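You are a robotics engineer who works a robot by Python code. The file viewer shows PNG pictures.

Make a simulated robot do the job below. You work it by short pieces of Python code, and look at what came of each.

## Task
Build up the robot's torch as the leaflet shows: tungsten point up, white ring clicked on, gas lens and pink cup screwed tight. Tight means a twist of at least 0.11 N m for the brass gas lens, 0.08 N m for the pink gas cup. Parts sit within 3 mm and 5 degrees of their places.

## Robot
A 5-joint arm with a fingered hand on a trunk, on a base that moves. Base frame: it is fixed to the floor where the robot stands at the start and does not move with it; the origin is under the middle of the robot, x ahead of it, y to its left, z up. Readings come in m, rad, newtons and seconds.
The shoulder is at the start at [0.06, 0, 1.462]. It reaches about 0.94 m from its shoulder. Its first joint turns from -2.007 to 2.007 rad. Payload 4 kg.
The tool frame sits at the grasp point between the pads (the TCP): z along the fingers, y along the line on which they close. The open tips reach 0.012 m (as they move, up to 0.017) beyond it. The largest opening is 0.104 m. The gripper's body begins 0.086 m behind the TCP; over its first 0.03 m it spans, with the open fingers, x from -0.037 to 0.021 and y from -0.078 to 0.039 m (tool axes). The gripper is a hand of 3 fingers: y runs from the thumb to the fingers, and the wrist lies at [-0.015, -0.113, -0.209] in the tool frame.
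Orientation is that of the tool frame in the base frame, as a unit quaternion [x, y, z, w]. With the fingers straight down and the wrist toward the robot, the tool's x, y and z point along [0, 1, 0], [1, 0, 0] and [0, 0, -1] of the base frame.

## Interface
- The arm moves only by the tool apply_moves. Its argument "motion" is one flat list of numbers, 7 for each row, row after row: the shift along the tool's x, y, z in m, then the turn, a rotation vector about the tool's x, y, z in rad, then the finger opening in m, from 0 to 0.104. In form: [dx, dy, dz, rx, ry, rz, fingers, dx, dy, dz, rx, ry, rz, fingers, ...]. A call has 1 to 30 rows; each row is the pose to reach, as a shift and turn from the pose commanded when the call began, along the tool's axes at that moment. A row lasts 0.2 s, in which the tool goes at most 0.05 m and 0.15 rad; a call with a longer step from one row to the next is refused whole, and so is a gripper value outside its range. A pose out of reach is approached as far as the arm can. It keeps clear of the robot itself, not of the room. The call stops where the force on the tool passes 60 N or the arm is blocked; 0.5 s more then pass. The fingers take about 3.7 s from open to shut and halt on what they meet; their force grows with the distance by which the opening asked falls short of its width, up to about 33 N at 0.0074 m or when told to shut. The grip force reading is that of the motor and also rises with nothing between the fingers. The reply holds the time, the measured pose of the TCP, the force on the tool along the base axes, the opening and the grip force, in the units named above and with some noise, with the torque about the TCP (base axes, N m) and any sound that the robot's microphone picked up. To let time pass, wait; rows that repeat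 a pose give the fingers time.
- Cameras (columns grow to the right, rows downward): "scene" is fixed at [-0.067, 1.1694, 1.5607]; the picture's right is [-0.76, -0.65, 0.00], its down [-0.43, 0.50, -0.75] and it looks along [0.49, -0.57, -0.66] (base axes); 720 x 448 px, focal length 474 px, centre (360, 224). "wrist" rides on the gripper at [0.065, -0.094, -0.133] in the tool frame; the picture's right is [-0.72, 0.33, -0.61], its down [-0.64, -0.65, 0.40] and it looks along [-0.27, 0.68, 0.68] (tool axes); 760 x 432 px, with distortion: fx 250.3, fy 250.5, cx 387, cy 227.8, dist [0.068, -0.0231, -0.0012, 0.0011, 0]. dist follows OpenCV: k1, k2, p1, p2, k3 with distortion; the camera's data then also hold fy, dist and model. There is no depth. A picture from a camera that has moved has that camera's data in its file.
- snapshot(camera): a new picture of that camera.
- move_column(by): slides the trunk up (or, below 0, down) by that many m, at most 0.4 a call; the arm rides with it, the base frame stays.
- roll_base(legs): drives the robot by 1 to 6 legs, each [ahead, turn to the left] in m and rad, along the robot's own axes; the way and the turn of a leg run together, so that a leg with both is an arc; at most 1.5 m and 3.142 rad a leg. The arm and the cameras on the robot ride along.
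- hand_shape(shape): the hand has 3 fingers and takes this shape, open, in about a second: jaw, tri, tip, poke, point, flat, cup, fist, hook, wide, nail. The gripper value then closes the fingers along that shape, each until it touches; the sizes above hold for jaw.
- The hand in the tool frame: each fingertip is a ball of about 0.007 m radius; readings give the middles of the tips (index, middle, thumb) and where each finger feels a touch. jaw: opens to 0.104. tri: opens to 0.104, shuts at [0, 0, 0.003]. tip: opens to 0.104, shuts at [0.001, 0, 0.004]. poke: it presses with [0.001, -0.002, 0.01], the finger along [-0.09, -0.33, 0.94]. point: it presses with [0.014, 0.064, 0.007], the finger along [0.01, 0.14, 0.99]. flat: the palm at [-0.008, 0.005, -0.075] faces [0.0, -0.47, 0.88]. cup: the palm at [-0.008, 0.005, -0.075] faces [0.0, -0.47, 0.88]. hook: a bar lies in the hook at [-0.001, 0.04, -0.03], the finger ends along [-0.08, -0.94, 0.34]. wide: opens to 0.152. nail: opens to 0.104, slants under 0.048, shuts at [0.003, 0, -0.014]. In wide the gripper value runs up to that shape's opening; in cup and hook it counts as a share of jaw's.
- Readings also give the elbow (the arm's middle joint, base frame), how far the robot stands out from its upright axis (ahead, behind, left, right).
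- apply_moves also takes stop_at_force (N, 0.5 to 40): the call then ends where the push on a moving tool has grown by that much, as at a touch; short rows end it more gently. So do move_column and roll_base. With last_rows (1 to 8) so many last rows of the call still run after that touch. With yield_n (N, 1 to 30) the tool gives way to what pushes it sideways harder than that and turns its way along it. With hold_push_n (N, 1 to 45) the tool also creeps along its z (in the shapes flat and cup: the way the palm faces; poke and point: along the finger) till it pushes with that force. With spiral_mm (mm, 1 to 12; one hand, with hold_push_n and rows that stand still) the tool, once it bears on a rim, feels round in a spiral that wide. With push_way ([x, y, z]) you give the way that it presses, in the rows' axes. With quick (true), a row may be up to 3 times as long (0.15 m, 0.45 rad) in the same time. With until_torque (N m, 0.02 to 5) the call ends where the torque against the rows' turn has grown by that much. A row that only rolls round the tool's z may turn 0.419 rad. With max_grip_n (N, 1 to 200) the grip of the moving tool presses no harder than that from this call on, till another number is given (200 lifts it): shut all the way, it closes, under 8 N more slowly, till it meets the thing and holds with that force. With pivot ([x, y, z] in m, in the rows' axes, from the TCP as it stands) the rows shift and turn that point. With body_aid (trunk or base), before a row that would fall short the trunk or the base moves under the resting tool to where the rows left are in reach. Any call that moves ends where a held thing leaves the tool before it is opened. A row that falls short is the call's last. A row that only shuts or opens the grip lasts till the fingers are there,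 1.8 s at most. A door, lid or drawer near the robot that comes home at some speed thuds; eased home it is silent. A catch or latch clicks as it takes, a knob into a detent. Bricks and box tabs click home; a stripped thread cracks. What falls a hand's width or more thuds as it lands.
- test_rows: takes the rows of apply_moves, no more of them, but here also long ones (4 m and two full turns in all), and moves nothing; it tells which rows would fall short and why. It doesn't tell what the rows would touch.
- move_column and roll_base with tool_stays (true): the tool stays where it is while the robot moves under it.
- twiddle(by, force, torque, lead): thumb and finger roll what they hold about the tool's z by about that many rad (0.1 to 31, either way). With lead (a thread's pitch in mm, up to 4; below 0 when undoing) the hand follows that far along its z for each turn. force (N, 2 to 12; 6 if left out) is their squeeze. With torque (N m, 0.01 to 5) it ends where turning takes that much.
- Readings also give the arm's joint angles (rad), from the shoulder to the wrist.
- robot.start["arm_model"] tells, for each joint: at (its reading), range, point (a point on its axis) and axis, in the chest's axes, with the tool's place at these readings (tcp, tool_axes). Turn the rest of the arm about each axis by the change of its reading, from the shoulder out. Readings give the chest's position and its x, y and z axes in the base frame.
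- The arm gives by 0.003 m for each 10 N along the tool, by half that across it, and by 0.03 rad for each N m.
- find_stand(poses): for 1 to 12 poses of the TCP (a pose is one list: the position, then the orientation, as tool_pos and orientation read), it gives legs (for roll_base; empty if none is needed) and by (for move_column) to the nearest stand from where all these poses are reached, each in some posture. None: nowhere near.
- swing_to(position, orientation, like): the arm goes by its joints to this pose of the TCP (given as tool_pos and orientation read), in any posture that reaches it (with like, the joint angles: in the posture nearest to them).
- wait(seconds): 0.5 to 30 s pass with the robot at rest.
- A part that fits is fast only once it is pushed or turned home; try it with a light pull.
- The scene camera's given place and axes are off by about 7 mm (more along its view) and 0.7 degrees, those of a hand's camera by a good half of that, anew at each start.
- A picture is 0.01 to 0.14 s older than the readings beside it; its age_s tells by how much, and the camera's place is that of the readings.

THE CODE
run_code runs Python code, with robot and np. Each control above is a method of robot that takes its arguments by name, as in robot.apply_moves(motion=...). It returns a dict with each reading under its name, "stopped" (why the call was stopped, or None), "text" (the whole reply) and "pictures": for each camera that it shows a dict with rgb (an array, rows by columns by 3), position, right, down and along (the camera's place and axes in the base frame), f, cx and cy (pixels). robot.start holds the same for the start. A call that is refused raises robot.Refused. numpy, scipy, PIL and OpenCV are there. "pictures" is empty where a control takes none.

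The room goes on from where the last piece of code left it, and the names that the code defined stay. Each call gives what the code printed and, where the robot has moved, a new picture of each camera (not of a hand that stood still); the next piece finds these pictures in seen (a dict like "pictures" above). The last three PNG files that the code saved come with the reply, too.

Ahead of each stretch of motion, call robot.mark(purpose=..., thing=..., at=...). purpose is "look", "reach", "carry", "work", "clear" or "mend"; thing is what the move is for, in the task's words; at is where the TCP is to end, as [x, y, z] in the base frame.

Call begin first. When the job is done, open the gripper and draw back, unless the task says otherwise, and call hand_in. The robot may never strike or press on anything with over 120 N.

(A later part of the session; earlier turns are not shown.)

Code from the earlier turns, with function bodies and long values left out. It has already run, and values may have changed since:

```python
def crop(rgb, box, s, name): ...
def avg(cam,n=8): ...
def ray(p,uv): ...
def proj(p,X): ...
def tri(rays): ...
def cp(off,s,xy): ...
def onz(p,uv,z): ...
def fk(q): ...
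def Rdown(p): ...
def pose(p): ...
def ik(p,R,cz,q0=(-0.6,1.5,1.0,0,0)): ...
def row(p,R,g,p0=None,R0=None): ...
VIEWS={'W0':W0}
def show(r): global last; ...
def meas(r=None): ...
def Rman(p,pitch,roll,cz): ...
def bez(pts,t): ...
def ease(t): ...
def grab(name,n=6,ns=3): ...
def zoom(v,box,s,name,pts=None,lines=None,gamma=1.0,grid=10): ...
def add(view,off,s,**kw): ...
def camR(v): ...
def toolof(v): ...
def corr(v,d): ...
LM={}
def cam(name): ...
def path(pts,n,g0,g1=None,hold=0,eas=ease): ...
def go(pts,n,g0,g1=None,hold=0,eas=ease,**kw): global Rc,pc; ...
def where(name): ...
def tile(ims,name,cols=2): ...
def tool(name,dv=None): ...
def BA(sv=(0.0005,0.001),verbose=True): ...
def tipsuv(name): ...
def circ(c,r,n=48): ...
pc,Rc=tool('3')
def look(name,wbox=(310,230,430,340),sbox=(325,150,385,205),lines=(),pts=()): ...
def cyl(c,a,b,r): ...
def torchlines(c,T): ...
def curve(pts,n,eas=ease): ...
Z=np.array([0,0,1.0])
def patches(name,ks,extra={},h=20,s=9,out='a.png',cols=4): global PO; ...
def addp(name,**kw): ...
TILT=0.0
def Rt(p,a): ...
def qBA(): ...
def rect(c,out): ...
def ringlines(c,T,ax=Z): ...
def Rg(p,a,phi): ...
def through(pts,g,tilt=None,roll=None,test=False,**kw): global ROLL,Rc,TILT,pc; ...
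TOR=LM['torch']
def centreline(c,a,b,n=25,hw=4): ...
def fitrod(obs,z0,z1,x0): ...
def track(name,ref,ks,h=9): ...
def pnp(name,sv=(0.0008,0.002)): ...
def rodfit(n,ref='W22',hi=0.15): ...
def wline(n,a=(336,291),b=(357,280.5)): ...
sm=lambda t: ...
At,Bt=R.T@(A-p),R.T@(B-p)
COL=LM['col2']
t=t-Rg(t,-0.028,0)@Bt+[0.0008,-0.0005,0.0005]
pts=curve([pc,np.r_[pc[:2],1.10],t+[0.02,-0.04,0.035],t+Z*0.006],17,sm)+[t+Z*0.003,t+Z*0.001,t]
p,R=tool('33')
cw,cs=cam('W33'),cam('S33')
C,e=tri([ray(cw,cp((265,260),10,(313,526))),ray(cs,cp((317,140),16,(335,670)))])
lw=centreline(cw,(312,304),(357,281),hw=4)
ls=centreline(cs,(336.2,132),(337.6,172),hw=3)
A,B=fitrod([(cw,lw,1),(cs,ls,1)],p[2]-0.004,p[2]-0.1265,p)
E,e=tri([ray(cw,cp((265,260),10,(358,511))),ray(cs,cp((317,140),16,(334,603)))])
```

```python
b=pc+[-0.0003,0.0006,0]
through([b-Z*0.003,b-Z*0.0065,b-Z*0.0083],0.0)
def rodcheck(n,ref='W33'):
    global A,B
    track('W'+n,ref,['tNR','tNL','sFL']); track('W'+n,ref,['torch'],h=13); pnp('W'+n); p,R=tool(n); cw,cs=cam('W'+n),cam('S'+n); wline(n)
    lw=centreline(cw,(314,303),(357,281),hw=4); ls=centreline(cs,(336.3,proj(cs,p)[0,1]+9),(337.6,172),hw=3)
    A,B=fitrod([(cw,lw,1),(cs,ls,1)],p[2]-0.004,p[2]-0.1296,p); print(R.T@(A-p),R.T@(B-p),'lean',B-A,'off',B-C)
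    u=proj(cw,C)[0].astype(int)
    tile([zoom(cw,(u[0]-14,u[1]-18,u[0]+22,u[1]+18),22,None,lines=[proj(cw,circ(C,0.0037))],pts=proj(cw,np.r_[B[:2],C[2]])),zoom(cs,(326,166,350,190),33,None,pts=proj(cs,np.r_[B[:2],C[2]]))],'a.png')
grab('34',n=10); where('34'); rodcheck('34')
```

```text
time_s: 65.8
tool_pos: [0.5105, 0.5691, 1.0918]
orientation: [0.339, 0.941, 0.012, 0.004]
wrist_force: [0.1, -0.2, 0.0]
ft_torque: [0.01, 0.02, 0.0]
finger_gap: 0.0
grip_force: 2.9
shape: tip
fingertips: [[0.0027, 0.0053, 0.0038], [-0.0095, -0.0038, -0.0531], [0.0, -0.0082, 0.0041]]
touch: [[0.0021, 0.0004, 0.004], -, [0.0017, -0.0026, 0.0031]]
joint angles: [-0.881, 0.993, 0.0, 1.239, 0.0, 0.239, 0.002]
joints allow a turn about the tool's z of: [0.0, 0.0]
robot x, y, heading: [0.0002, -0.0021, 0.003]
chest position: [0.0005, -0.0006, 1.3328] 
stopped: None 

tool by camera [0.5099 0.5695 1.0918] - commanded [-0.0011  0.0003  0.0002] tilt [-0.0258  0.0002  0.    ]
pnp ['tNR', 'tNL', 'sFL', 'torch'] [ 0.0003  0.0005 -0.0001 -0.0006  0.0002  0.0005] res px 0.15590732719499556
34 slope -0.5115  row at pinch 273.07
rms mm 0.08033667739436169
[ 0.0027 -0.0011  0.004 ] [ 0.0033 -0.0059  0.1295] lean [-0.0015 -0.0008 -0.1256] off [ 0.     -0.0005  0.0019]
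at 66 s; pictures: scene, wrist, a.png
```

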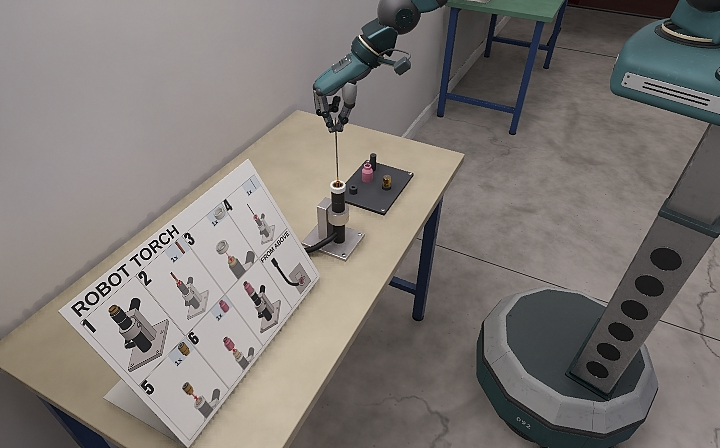

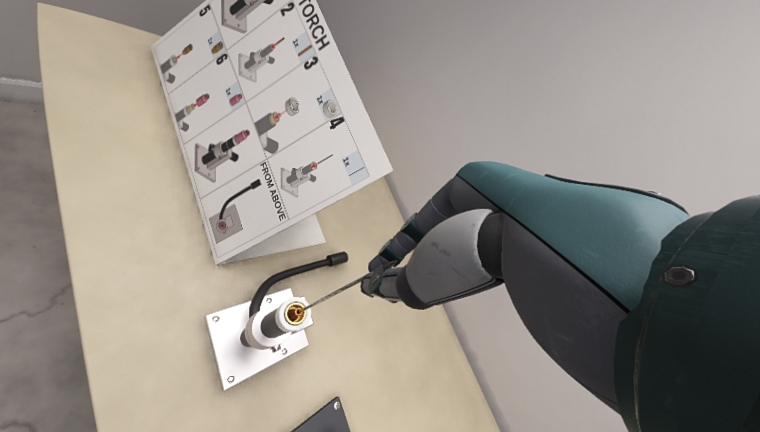

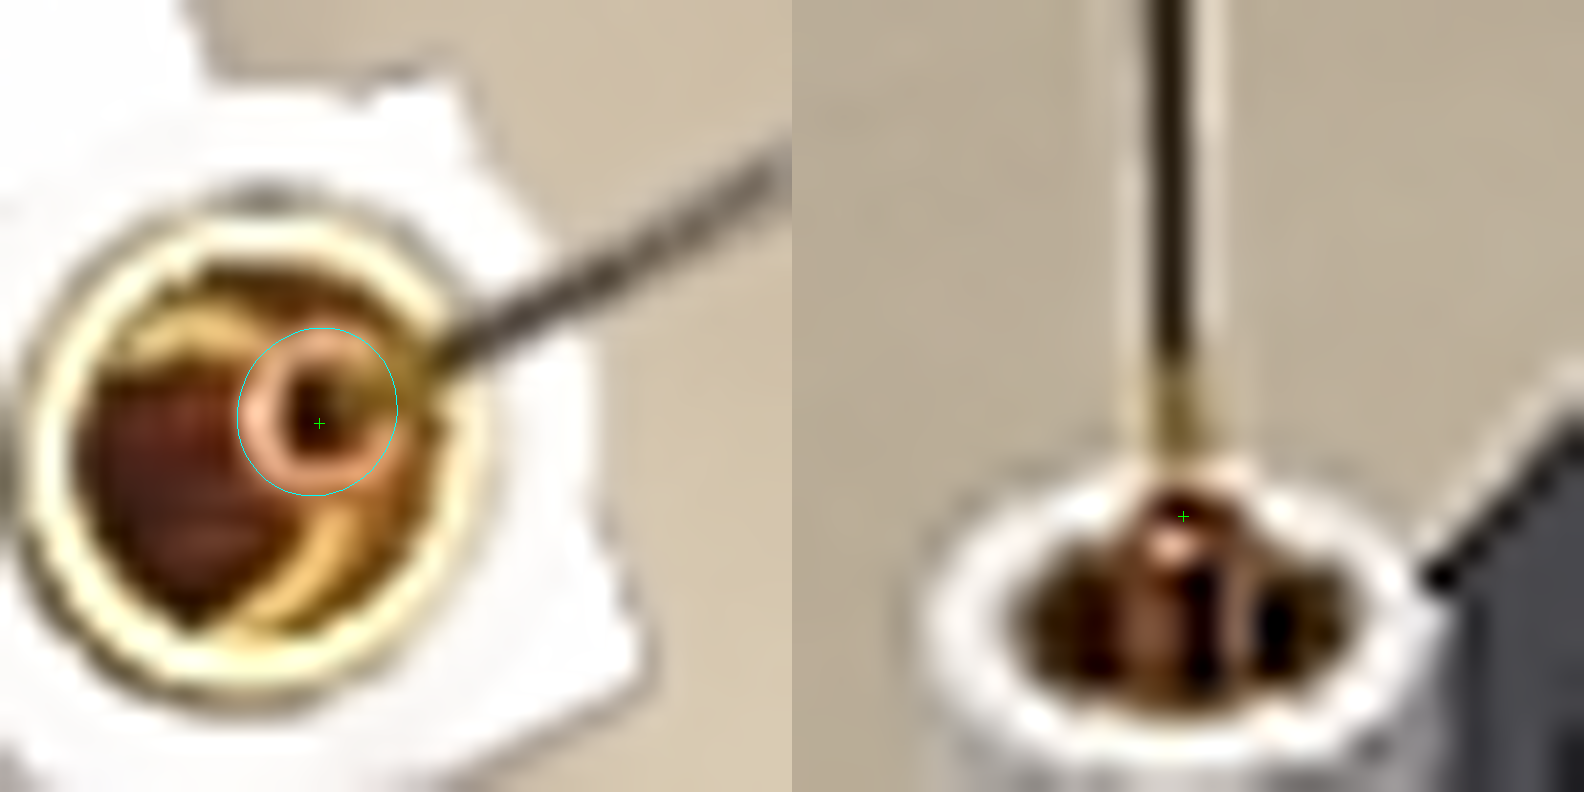

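```python
b=pc+[0,0.0003,0]
through([b-Z*h for h in (0.0012,0.0024,0.0036,0.0048,0.006)],0.0,stop_at_force=1.5)
grab('35',n=8); where('35'); rodcheck('35')
tile([zoom(VIEWS[k],(355,250,405,295),11,None,gamma=0.6) for k in ('W33','W34','W35')],'b.png',3)
```

```text
time_s: 67.2
tool_pos: [0.5088, 0.5712, 1.085]
orientation: [0.338, 0.941, 0.01, 0.003]
wrist_force: [0.0, -0.4, -0.2]
ft_torque: [-0.01, 0.02, -0.02]
finger_gap: 0.0
grip_force: 2.9
shape: tip
fingertips: [[0.0027, 0.0053, 0.0038], [-0.0095, -0.0038, -0.0531], [0.0, -0.0082, 0.0041]]
touch: [[0.0022, 0.0016, 0.0041], -, [0.0015, -0.0022, 0.0042]]
joint angles: [-0.883, 1.007, 0.0, 1.236, 0.0, 0.23, 0.002]
joints allow a turn about the tool's z of: [0.0, 0.0]
robot x, y, heading: [0.0002, -0.0021, 0.003]
chest position: [0.0005, -0.0005, 1.3328] 
stopped: None 

tool by camera [0.509  0.571  1.0854] - commanded [-0.002   0.0015 -0.0002] tilt [-0.025   0.0024  0.0024]
pnp ['tNR', 'tNL', 'sFL', 'torch'] [ 0.0009  0.001   0.     -0.0009  0.0018 -0.0006] res px 0.19610426257668223
35 slope -0.5234  row at pinch 272.97
rms mm 0.06894286510979397
[ 0.0027 -0.0011  0.004 ] [ 0.0031 -0.0065  0.1295] lean [-0.0017 -0.0014 -0.1256] off [-0.0004 -0.0003 -0.0043]
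at 67 s; pictures: scene, wrist, a.png, b.png
```

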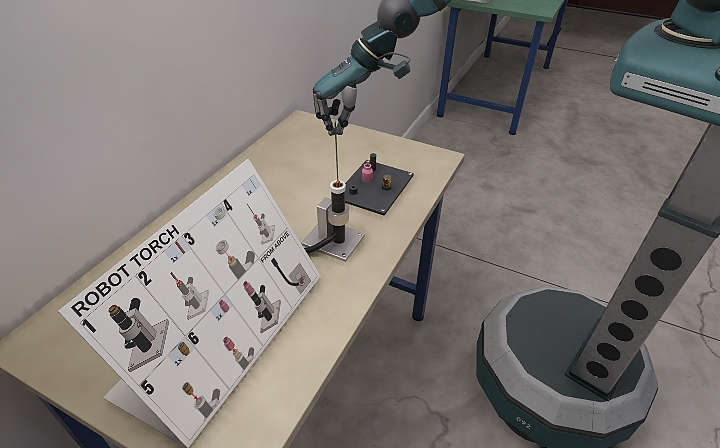

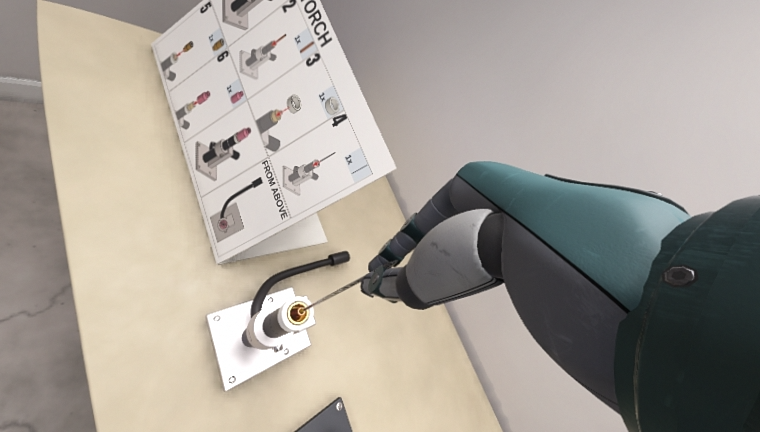

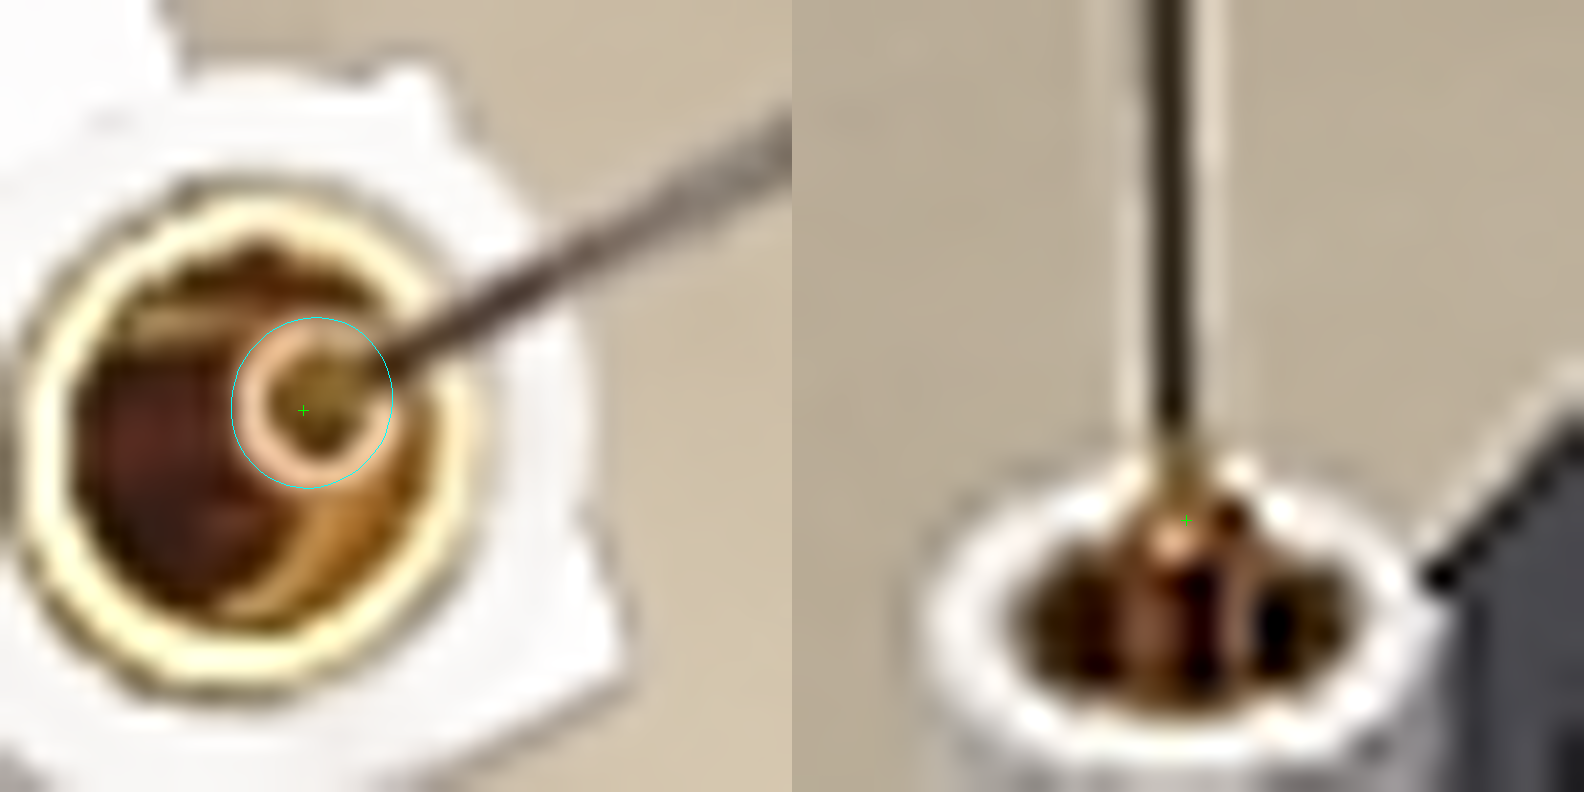

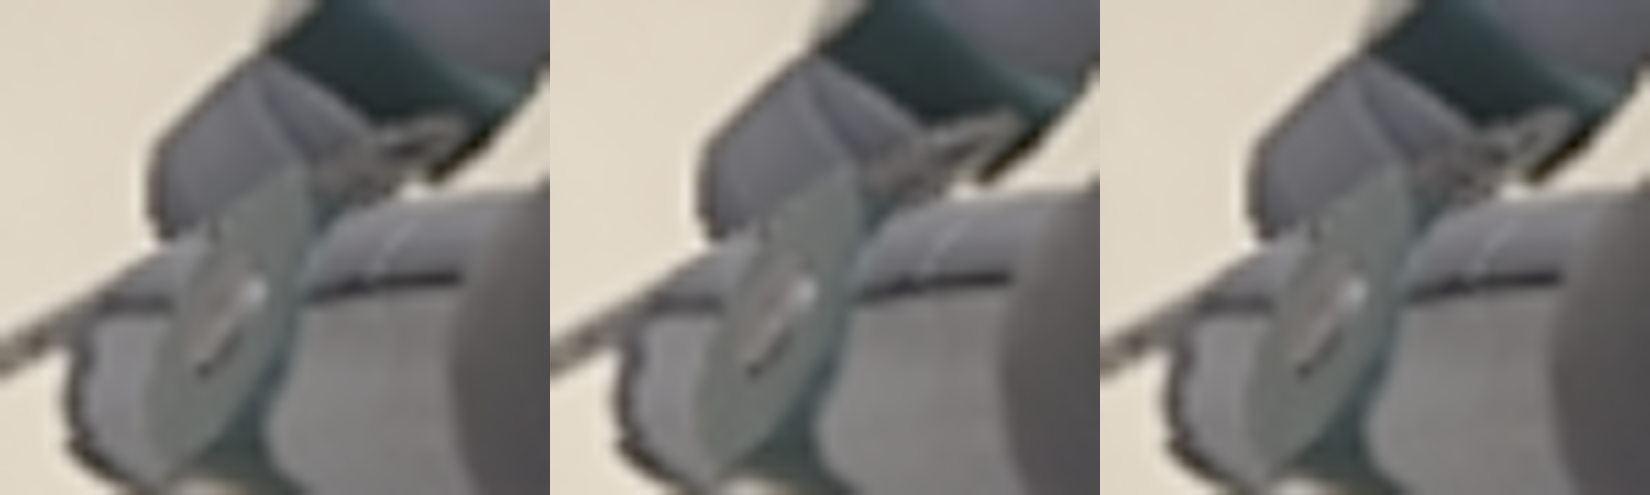

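```python
b=pc.copy(); z35=toolof(VIEWS['W35'])[0][2]
hs=[0.004,0.009,0.015,0.022,0.029,0.036,0.042,0.046,0.050,0.056,0.063,0.070,0.077,0.084,0.090,0.095,0.099,0.102,0.105,0.108,0.110]
pts=[b-Z*h+np.array([-0.0013,-0.0011,0])*min(1,h/0.036) for h in hs]
r=through(pts,0.0,stop_at_force=1.5)
grab('36',n=8); p,R=where('36'); print('went',z35-p[2])
look('36',wbox=(300,235,420,325),sbox=(315,140,360,205))
```

```text
time_s: 72.3
tool_pos: [0.5087, 0.5698, 0.9837]
orientation: [0.338, 0.941, 0.01, 0.003]
wrist_force: [0.6, -1.1, -2.0]
ft_torque: [0.01, -0.05, -0.01]
finger_gap: 0.0
grip_force: 3.2
shape: tip
fingertips: [[0.0025, 0.0057, 0.0038], [-0.0095, -0.0038, -0.0531], [-0.0009, -0.0082, 0.0025]]
touch: [[0.0043, 0.0001, 0.004], -, [0.0035, -0.0024, 0.0039]]
joint angles: [-0.883, 1.213, 0.0, 1.148, 0.0, 0.11, 0.003]
joints allow a turn about the tool's z of: [0.0, 0.0]
robot x, y, heading: [0.0002, -0.0021, 0.003]
chest position: [0.0007, -0.0007, 1.3328]
stopped in row 19: the force on the tool changed by as much as was asked; the commanded pose now lies on the row's line, as far along as the tool got 
stopped: stopped in row 19: the force on the tool changed by as much as was asked; the commanded pose now lies on the row's line, as far along as the tool got 

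tool by camera [0.5087 0.5688 0.9844] - commanded [-0.001   0.0004  0.0088] tilt [-0.0233  0.0027  0.0007]
went 0.10097371565618307
at 72 s; pictures: scene, wrist, a.png, b.png
```

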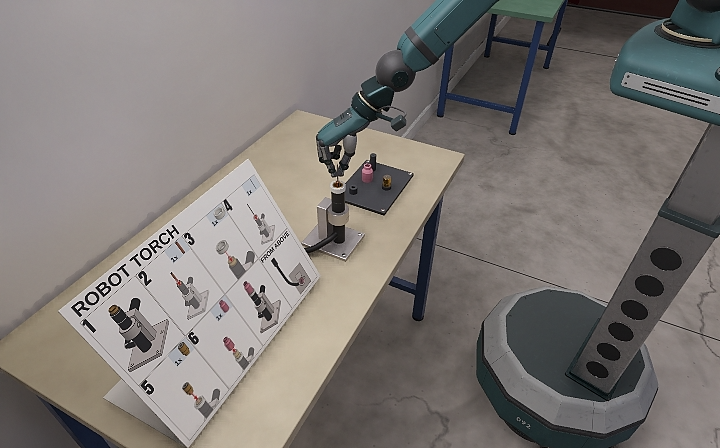

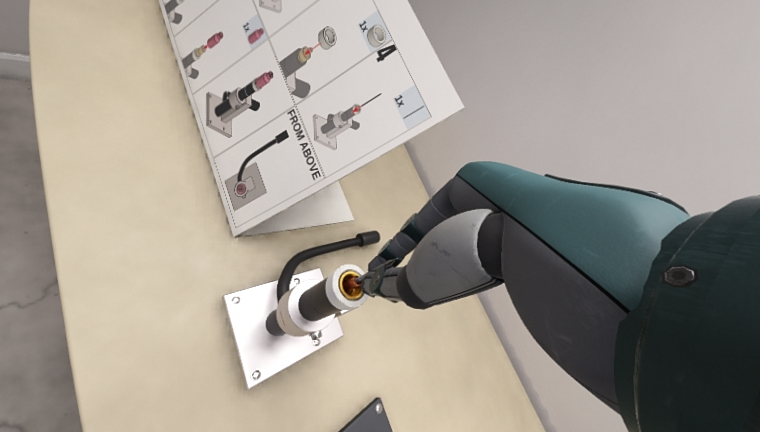

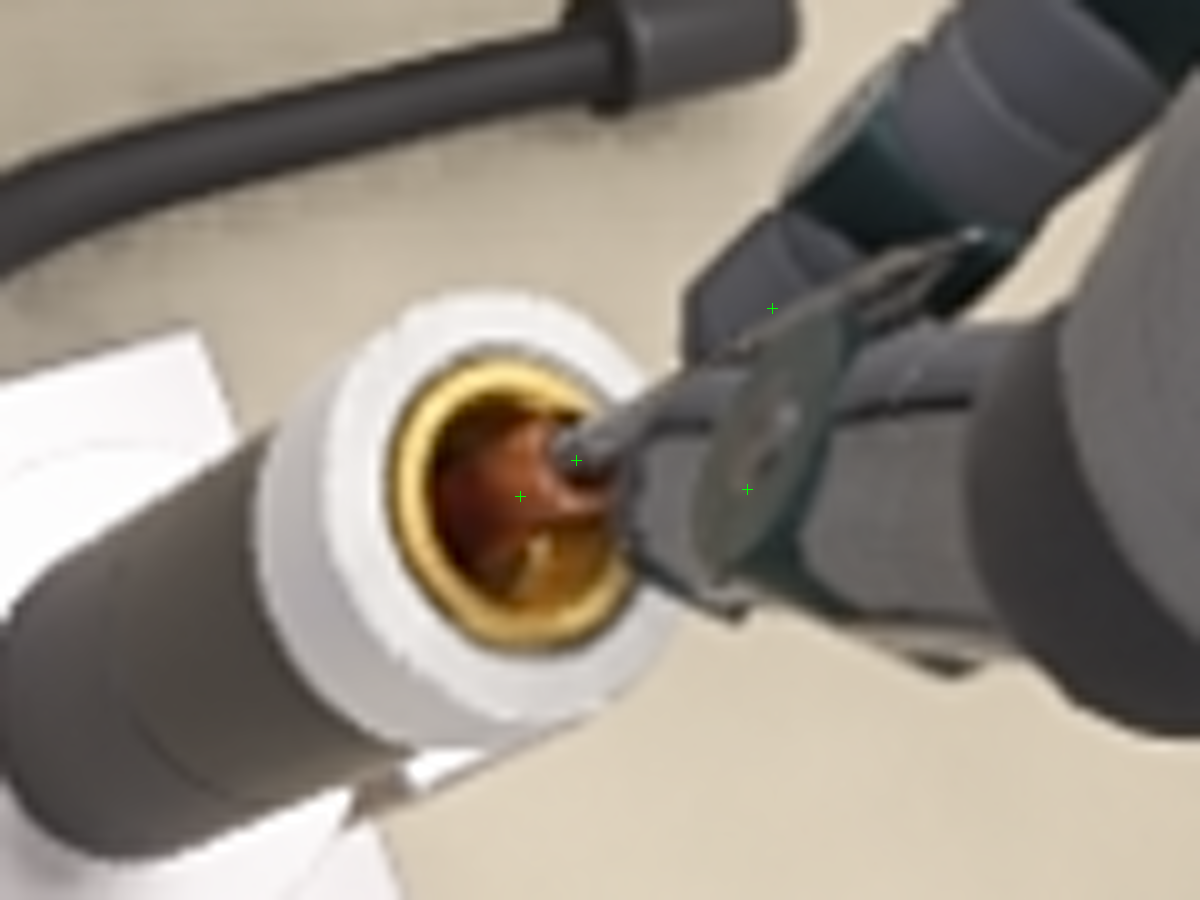

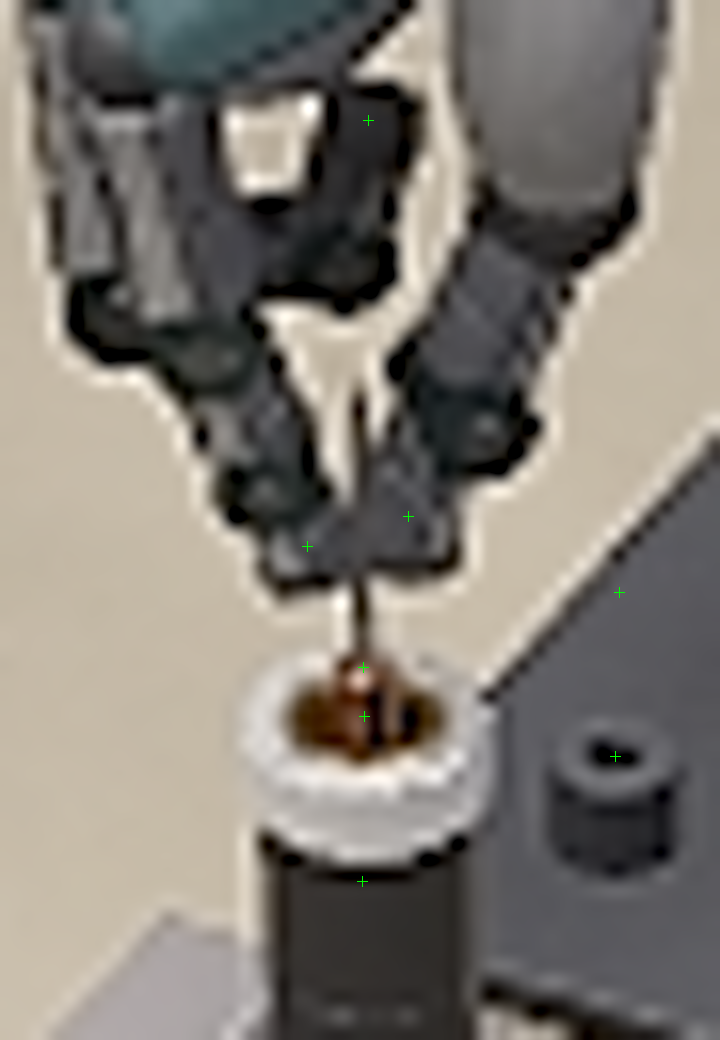

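```python
pc[2]=0.9842
robot.mark(purpose='clear',thing='tungsten',at=[0.510,0.568,1.035])
b=pc.copy()
through([b,b+Z*0.010,b+Z*0.028,b+Z*0.044,b+Z*0.052],[0.02,0.025,0.03,0.034,0.034],tilt=[TILT,-0.016,-0.008,0.0,0.004],max_grip_n=10)
grab('37',n=8); p,R=where('37')
look('37',wbox=(290,245,410,335),sbox=(315,140,360,205))
patches('W37',['tNR','tNL','sFL','torch'],out='c.png')
```

```text
time_s: 74.5
tool_pos: [0.5065, 0.5705, 1.0372]
orientation: [0.338, 0.941, 0.004, 0.0]
wrist_force: [-0.9, 0.1, 0.7]
ft_torque: [0.01, 0.01, -0.02]
finger_gap: 0.034
grip_force: 0.0
shape: tip
fingertips: [[-0.0007, 0.0241, 0.0034], [-0.0088, -0.0041, -0.0471], [0.0, -0.0248, 0.0031]]
joint angles: [-0.883, 1.101, 0.0, 1.196, 0.0, 0.194, 0.005]
joints allow a turn about the tool's z of: [0.0, 0.0]
robot x, y, heading: [0.0002, -0.0021, 0.003]
chest position: [0.0003, -0.0007, 1.3328] 
stopped: None 

tool by camera [0.5067 0.5694 1.0368] - commanded [-0.003   0.001   0.0006] tilt [-0.0064  0.003   0.005 ]
at 75 s; pictures: scene, wrist, a.png, b.png, c.png
```

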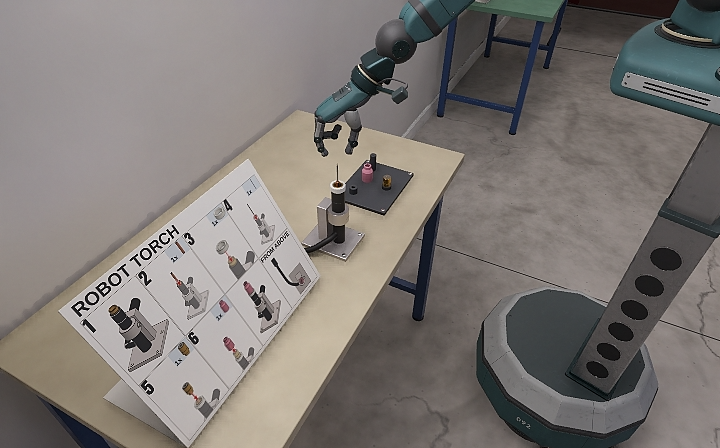

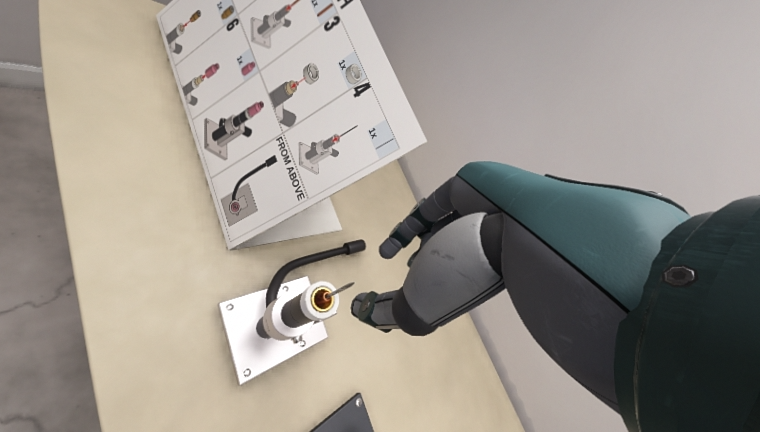

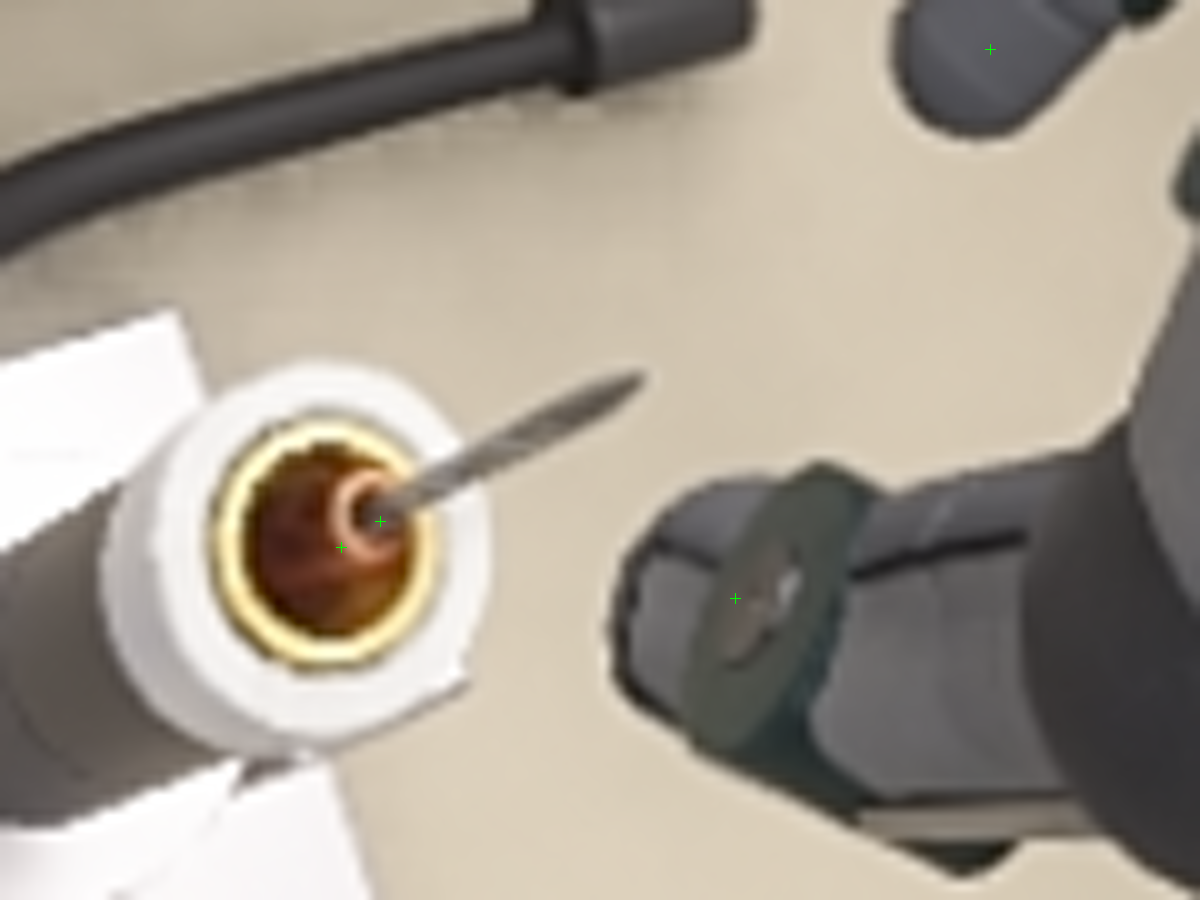

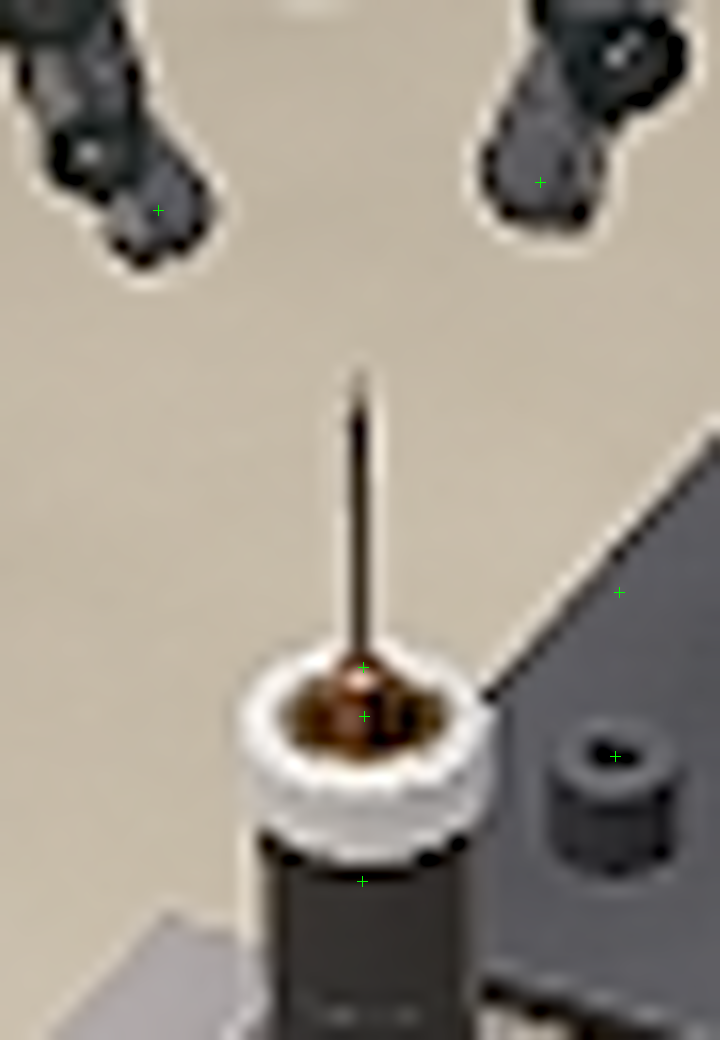

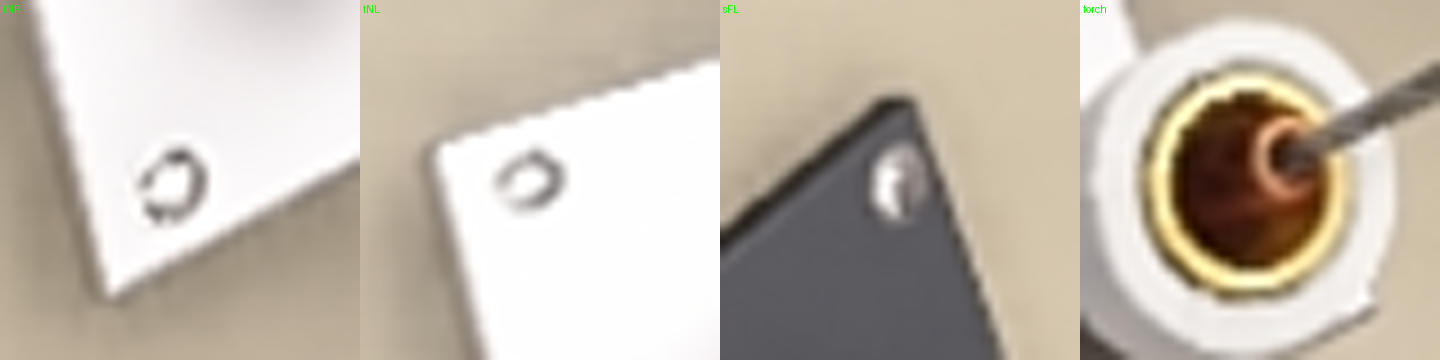

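```python
addp('W37',tNR=(173,186),tNL=(530,181),sFL=(897,185),torch=(1247,181)); pnp('W37')
WT,e=tri([ray(cam('W37'),cp((290,245),10,(646,376))),ray(cam('S37'),cp((315,140),16,(358,370)))]); print('tungsten tip',WT,WT-TOR,e)
LENS=LM['lens'].copy(); print(LENS)
robot.mark(purpose='reach',thing='brass gas lens',at=[0.549,0.334,0.8245])
t=LENS+[0.001,-0.0015,0.026]
pts=curve([pc,pc+[0.03,-0.08,0.01],t+Z*0.16,t+Z*0.02],13)+[t+Z*0.009,t+Z*0.003,t]
through(pts,0.034,tilt=0.006)
grab('38'); p,R=where('38')
look('38',wbox=(300,230,420,330),sbox=(360,150,415,200))
patches('W38',['sNL','sFL','chold','lens','sNR','tNR','tNL','tFR'],out='c.png')
```

```text
pnp ['tNR', 'tNL', 'sFL', 'torch'] [ 0.001   0.0004 -0.0003  0.0003  0.0017  0.0002] res px 0.21034003032633564
tungsten tip [0.5053 0.5698 1.0082] [-0.0006  0.0004  0.0558] [0.0, 0.0]
[0.549  0.3339 0.8274]
time_s: 78.1
tool_pos: [0.5504, 0.3337, 0.8531]
orientation: [0.479, 0.878, -0.003, -0.002]
wrist_force: [-0.2, 0.7, -0.9]
ft_torque: [-0.01, 0.06, -0.02]
finger_gap: 0.034
grip_force: 0.1
shape: tip
fingertips: [[-0.0007, 0.0241, 0.0034], [-0.0088, -0.0041, -0.0471], [0.0, -0.0248, 0.0031]]
joint angles: [-0.571, 1.295, 0.0, 1.536, 0.0, -0.33, -0.002]
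joints allow a turn about the tool's z of: [0.0, 0.0]
robot x, y, heading: [0.0002, -0.0021, 0.003]
chest position: [0.0005, -0.0006, 1.3328] 
stopped: None 

tool by camera [0.5508 0.3326 0.854 ] - commanded [0.0008 0.0002 0.0006] tilt [ 0.0037 -0.0018 -0.0019]
at 78 s; pictures: scene, wrist, a.png, b.png, c.png
```

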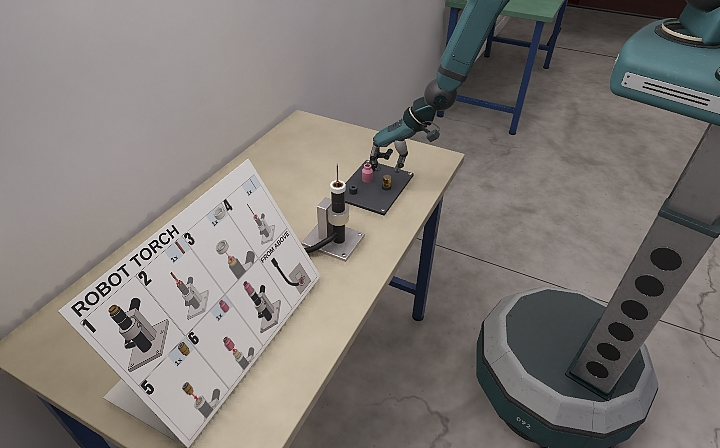

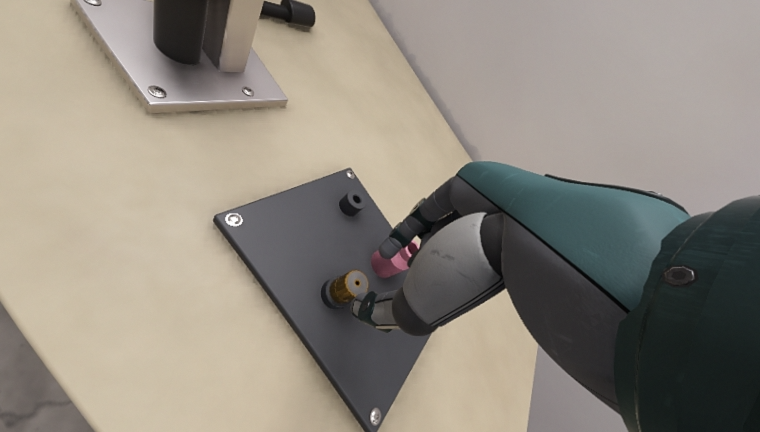

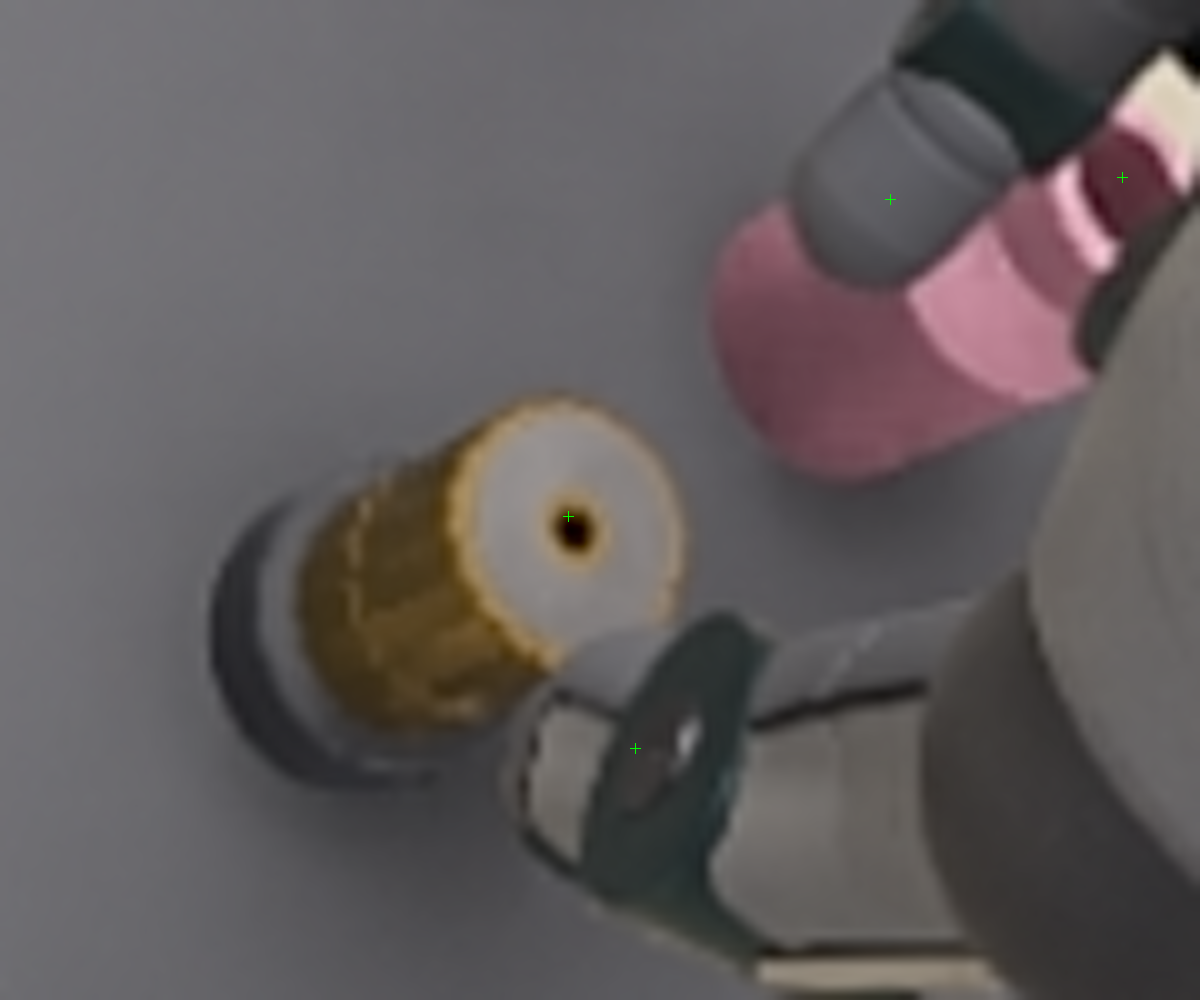

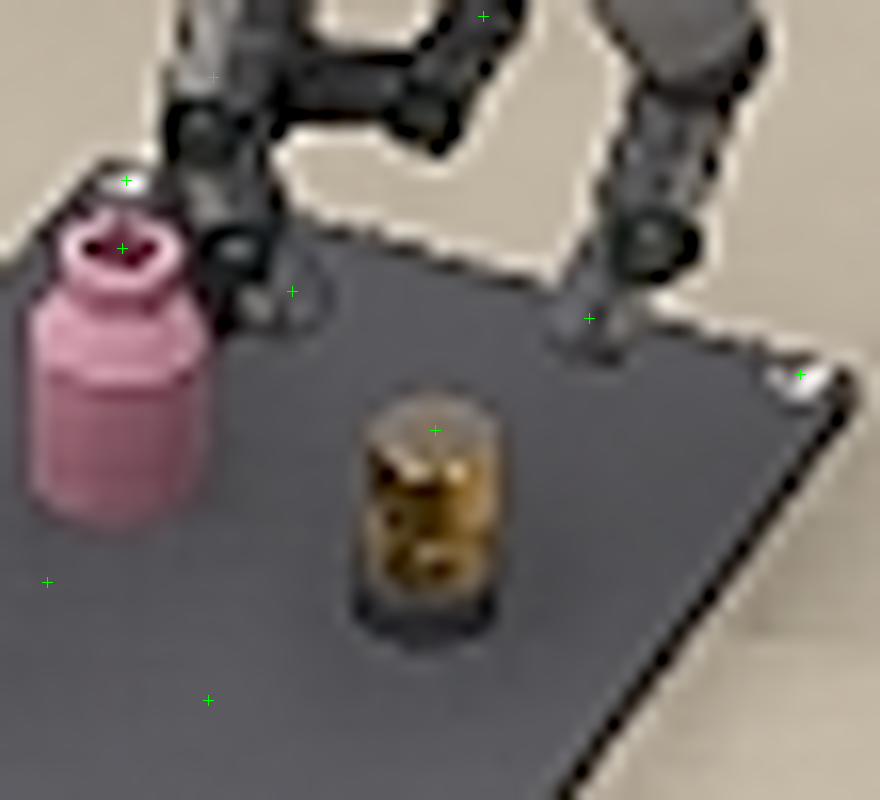

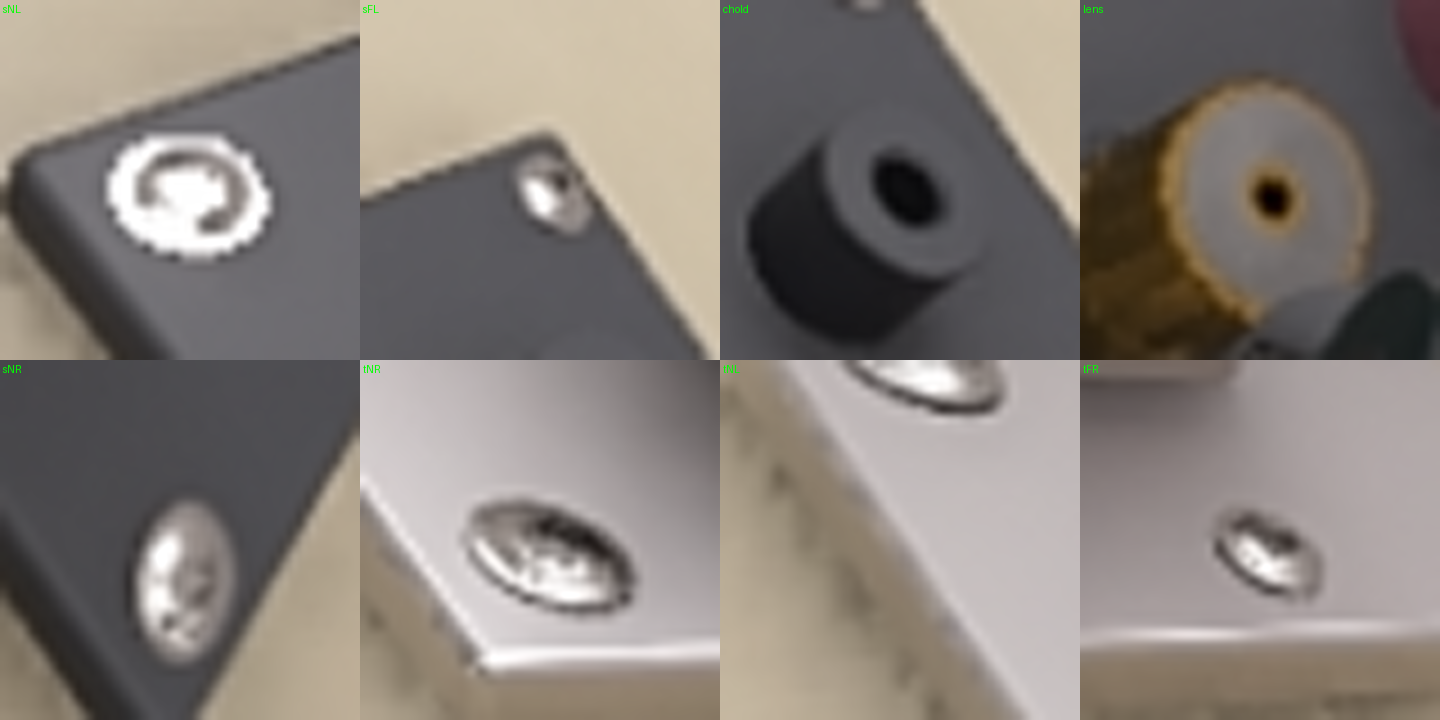

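```python
addp('W38',sNL=(189,195),sFL=(553,194),chold=(907,189),lens=(1273,198),sNR=(183,582),tNR=(551,557),tFR=(1268,555)); pnp('W38')
p,R=tool('38'); d=(LENS-Z*0.007)-(p+R@[0.0004,-0.0006,0.0036]); print(d)
t=pc+d
through([np.r_[t[:2],pc[2]-0.007],t+Z*0.014,t+Z*0.006,t+Z*0.002,t],[0.034,0.031,0.028,0.028,0.028])
grab('39'); where('39'); track('W39','W38',['sNL','sFL','chold','lens','sNR','tNR','tFR']); pnp('W39'); p,R=tool('39'); off=R.T@(LENS-p); print('lens top in tool',off)
look('39',wbox=(320,225,440,325),sbox=(360,155,415,205))
```

```text
pnp ['sNL', 'sFL', 'chold', 'lens', 'sNR', 'tNR', 'tFR'] [-0.0003 -0.0007 -0.0001  0.0012 -0.0006 -0.0005] res px 0.2635928214551768
[-0.001   0.0003 -0.0302]
time_s: 79.4
tool_pos: [0.5488, 0.3322, 0.8224]
orientation: [0.479, 0.878, -0.003, -0.002]
wrist_force: [0.0, -0.2, 0.3]
ft_torque: [0.03, 0.0, -0.04]
finger_gap: 0.0263
grip_force: 0.1
shape: tip
fingertips: [[0.0, 0.0197, 0.0039], [-0.0088, -0.0041, -0.0471], [0.0004, -0.0212, 0.003]]
joint angles: [-0.572, 1.377, 0.0, 1.47, 0.0, -0.346, 0.0]
joints allow a turn about the tool's z of: [0.0, 0.0]
robot x, y, heading: [0.0002, -0.0021, 0.003]
chest position: [0.0005, -0.0007, 1.3328] 
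stopped: None 

tool by camera [0.5494 0.3318 0.8232] - commanded [ 0.0003 -0.001   0.0001] tilt [ 0.0034 -0.0007 -0.0023]
pnp ['sNL', 'sFL', 'chold', 'lens', 'tNR', 'tFR'] [-0.0003 -0.001  -0.0001  0.0013 -0.0009 -0.0005] res px 0.3508291629638052
lens top in tool [ 0.0008  0.0002 -0.0039]
at 79 s; pictures: scene, wrist, a.png, b.png
```

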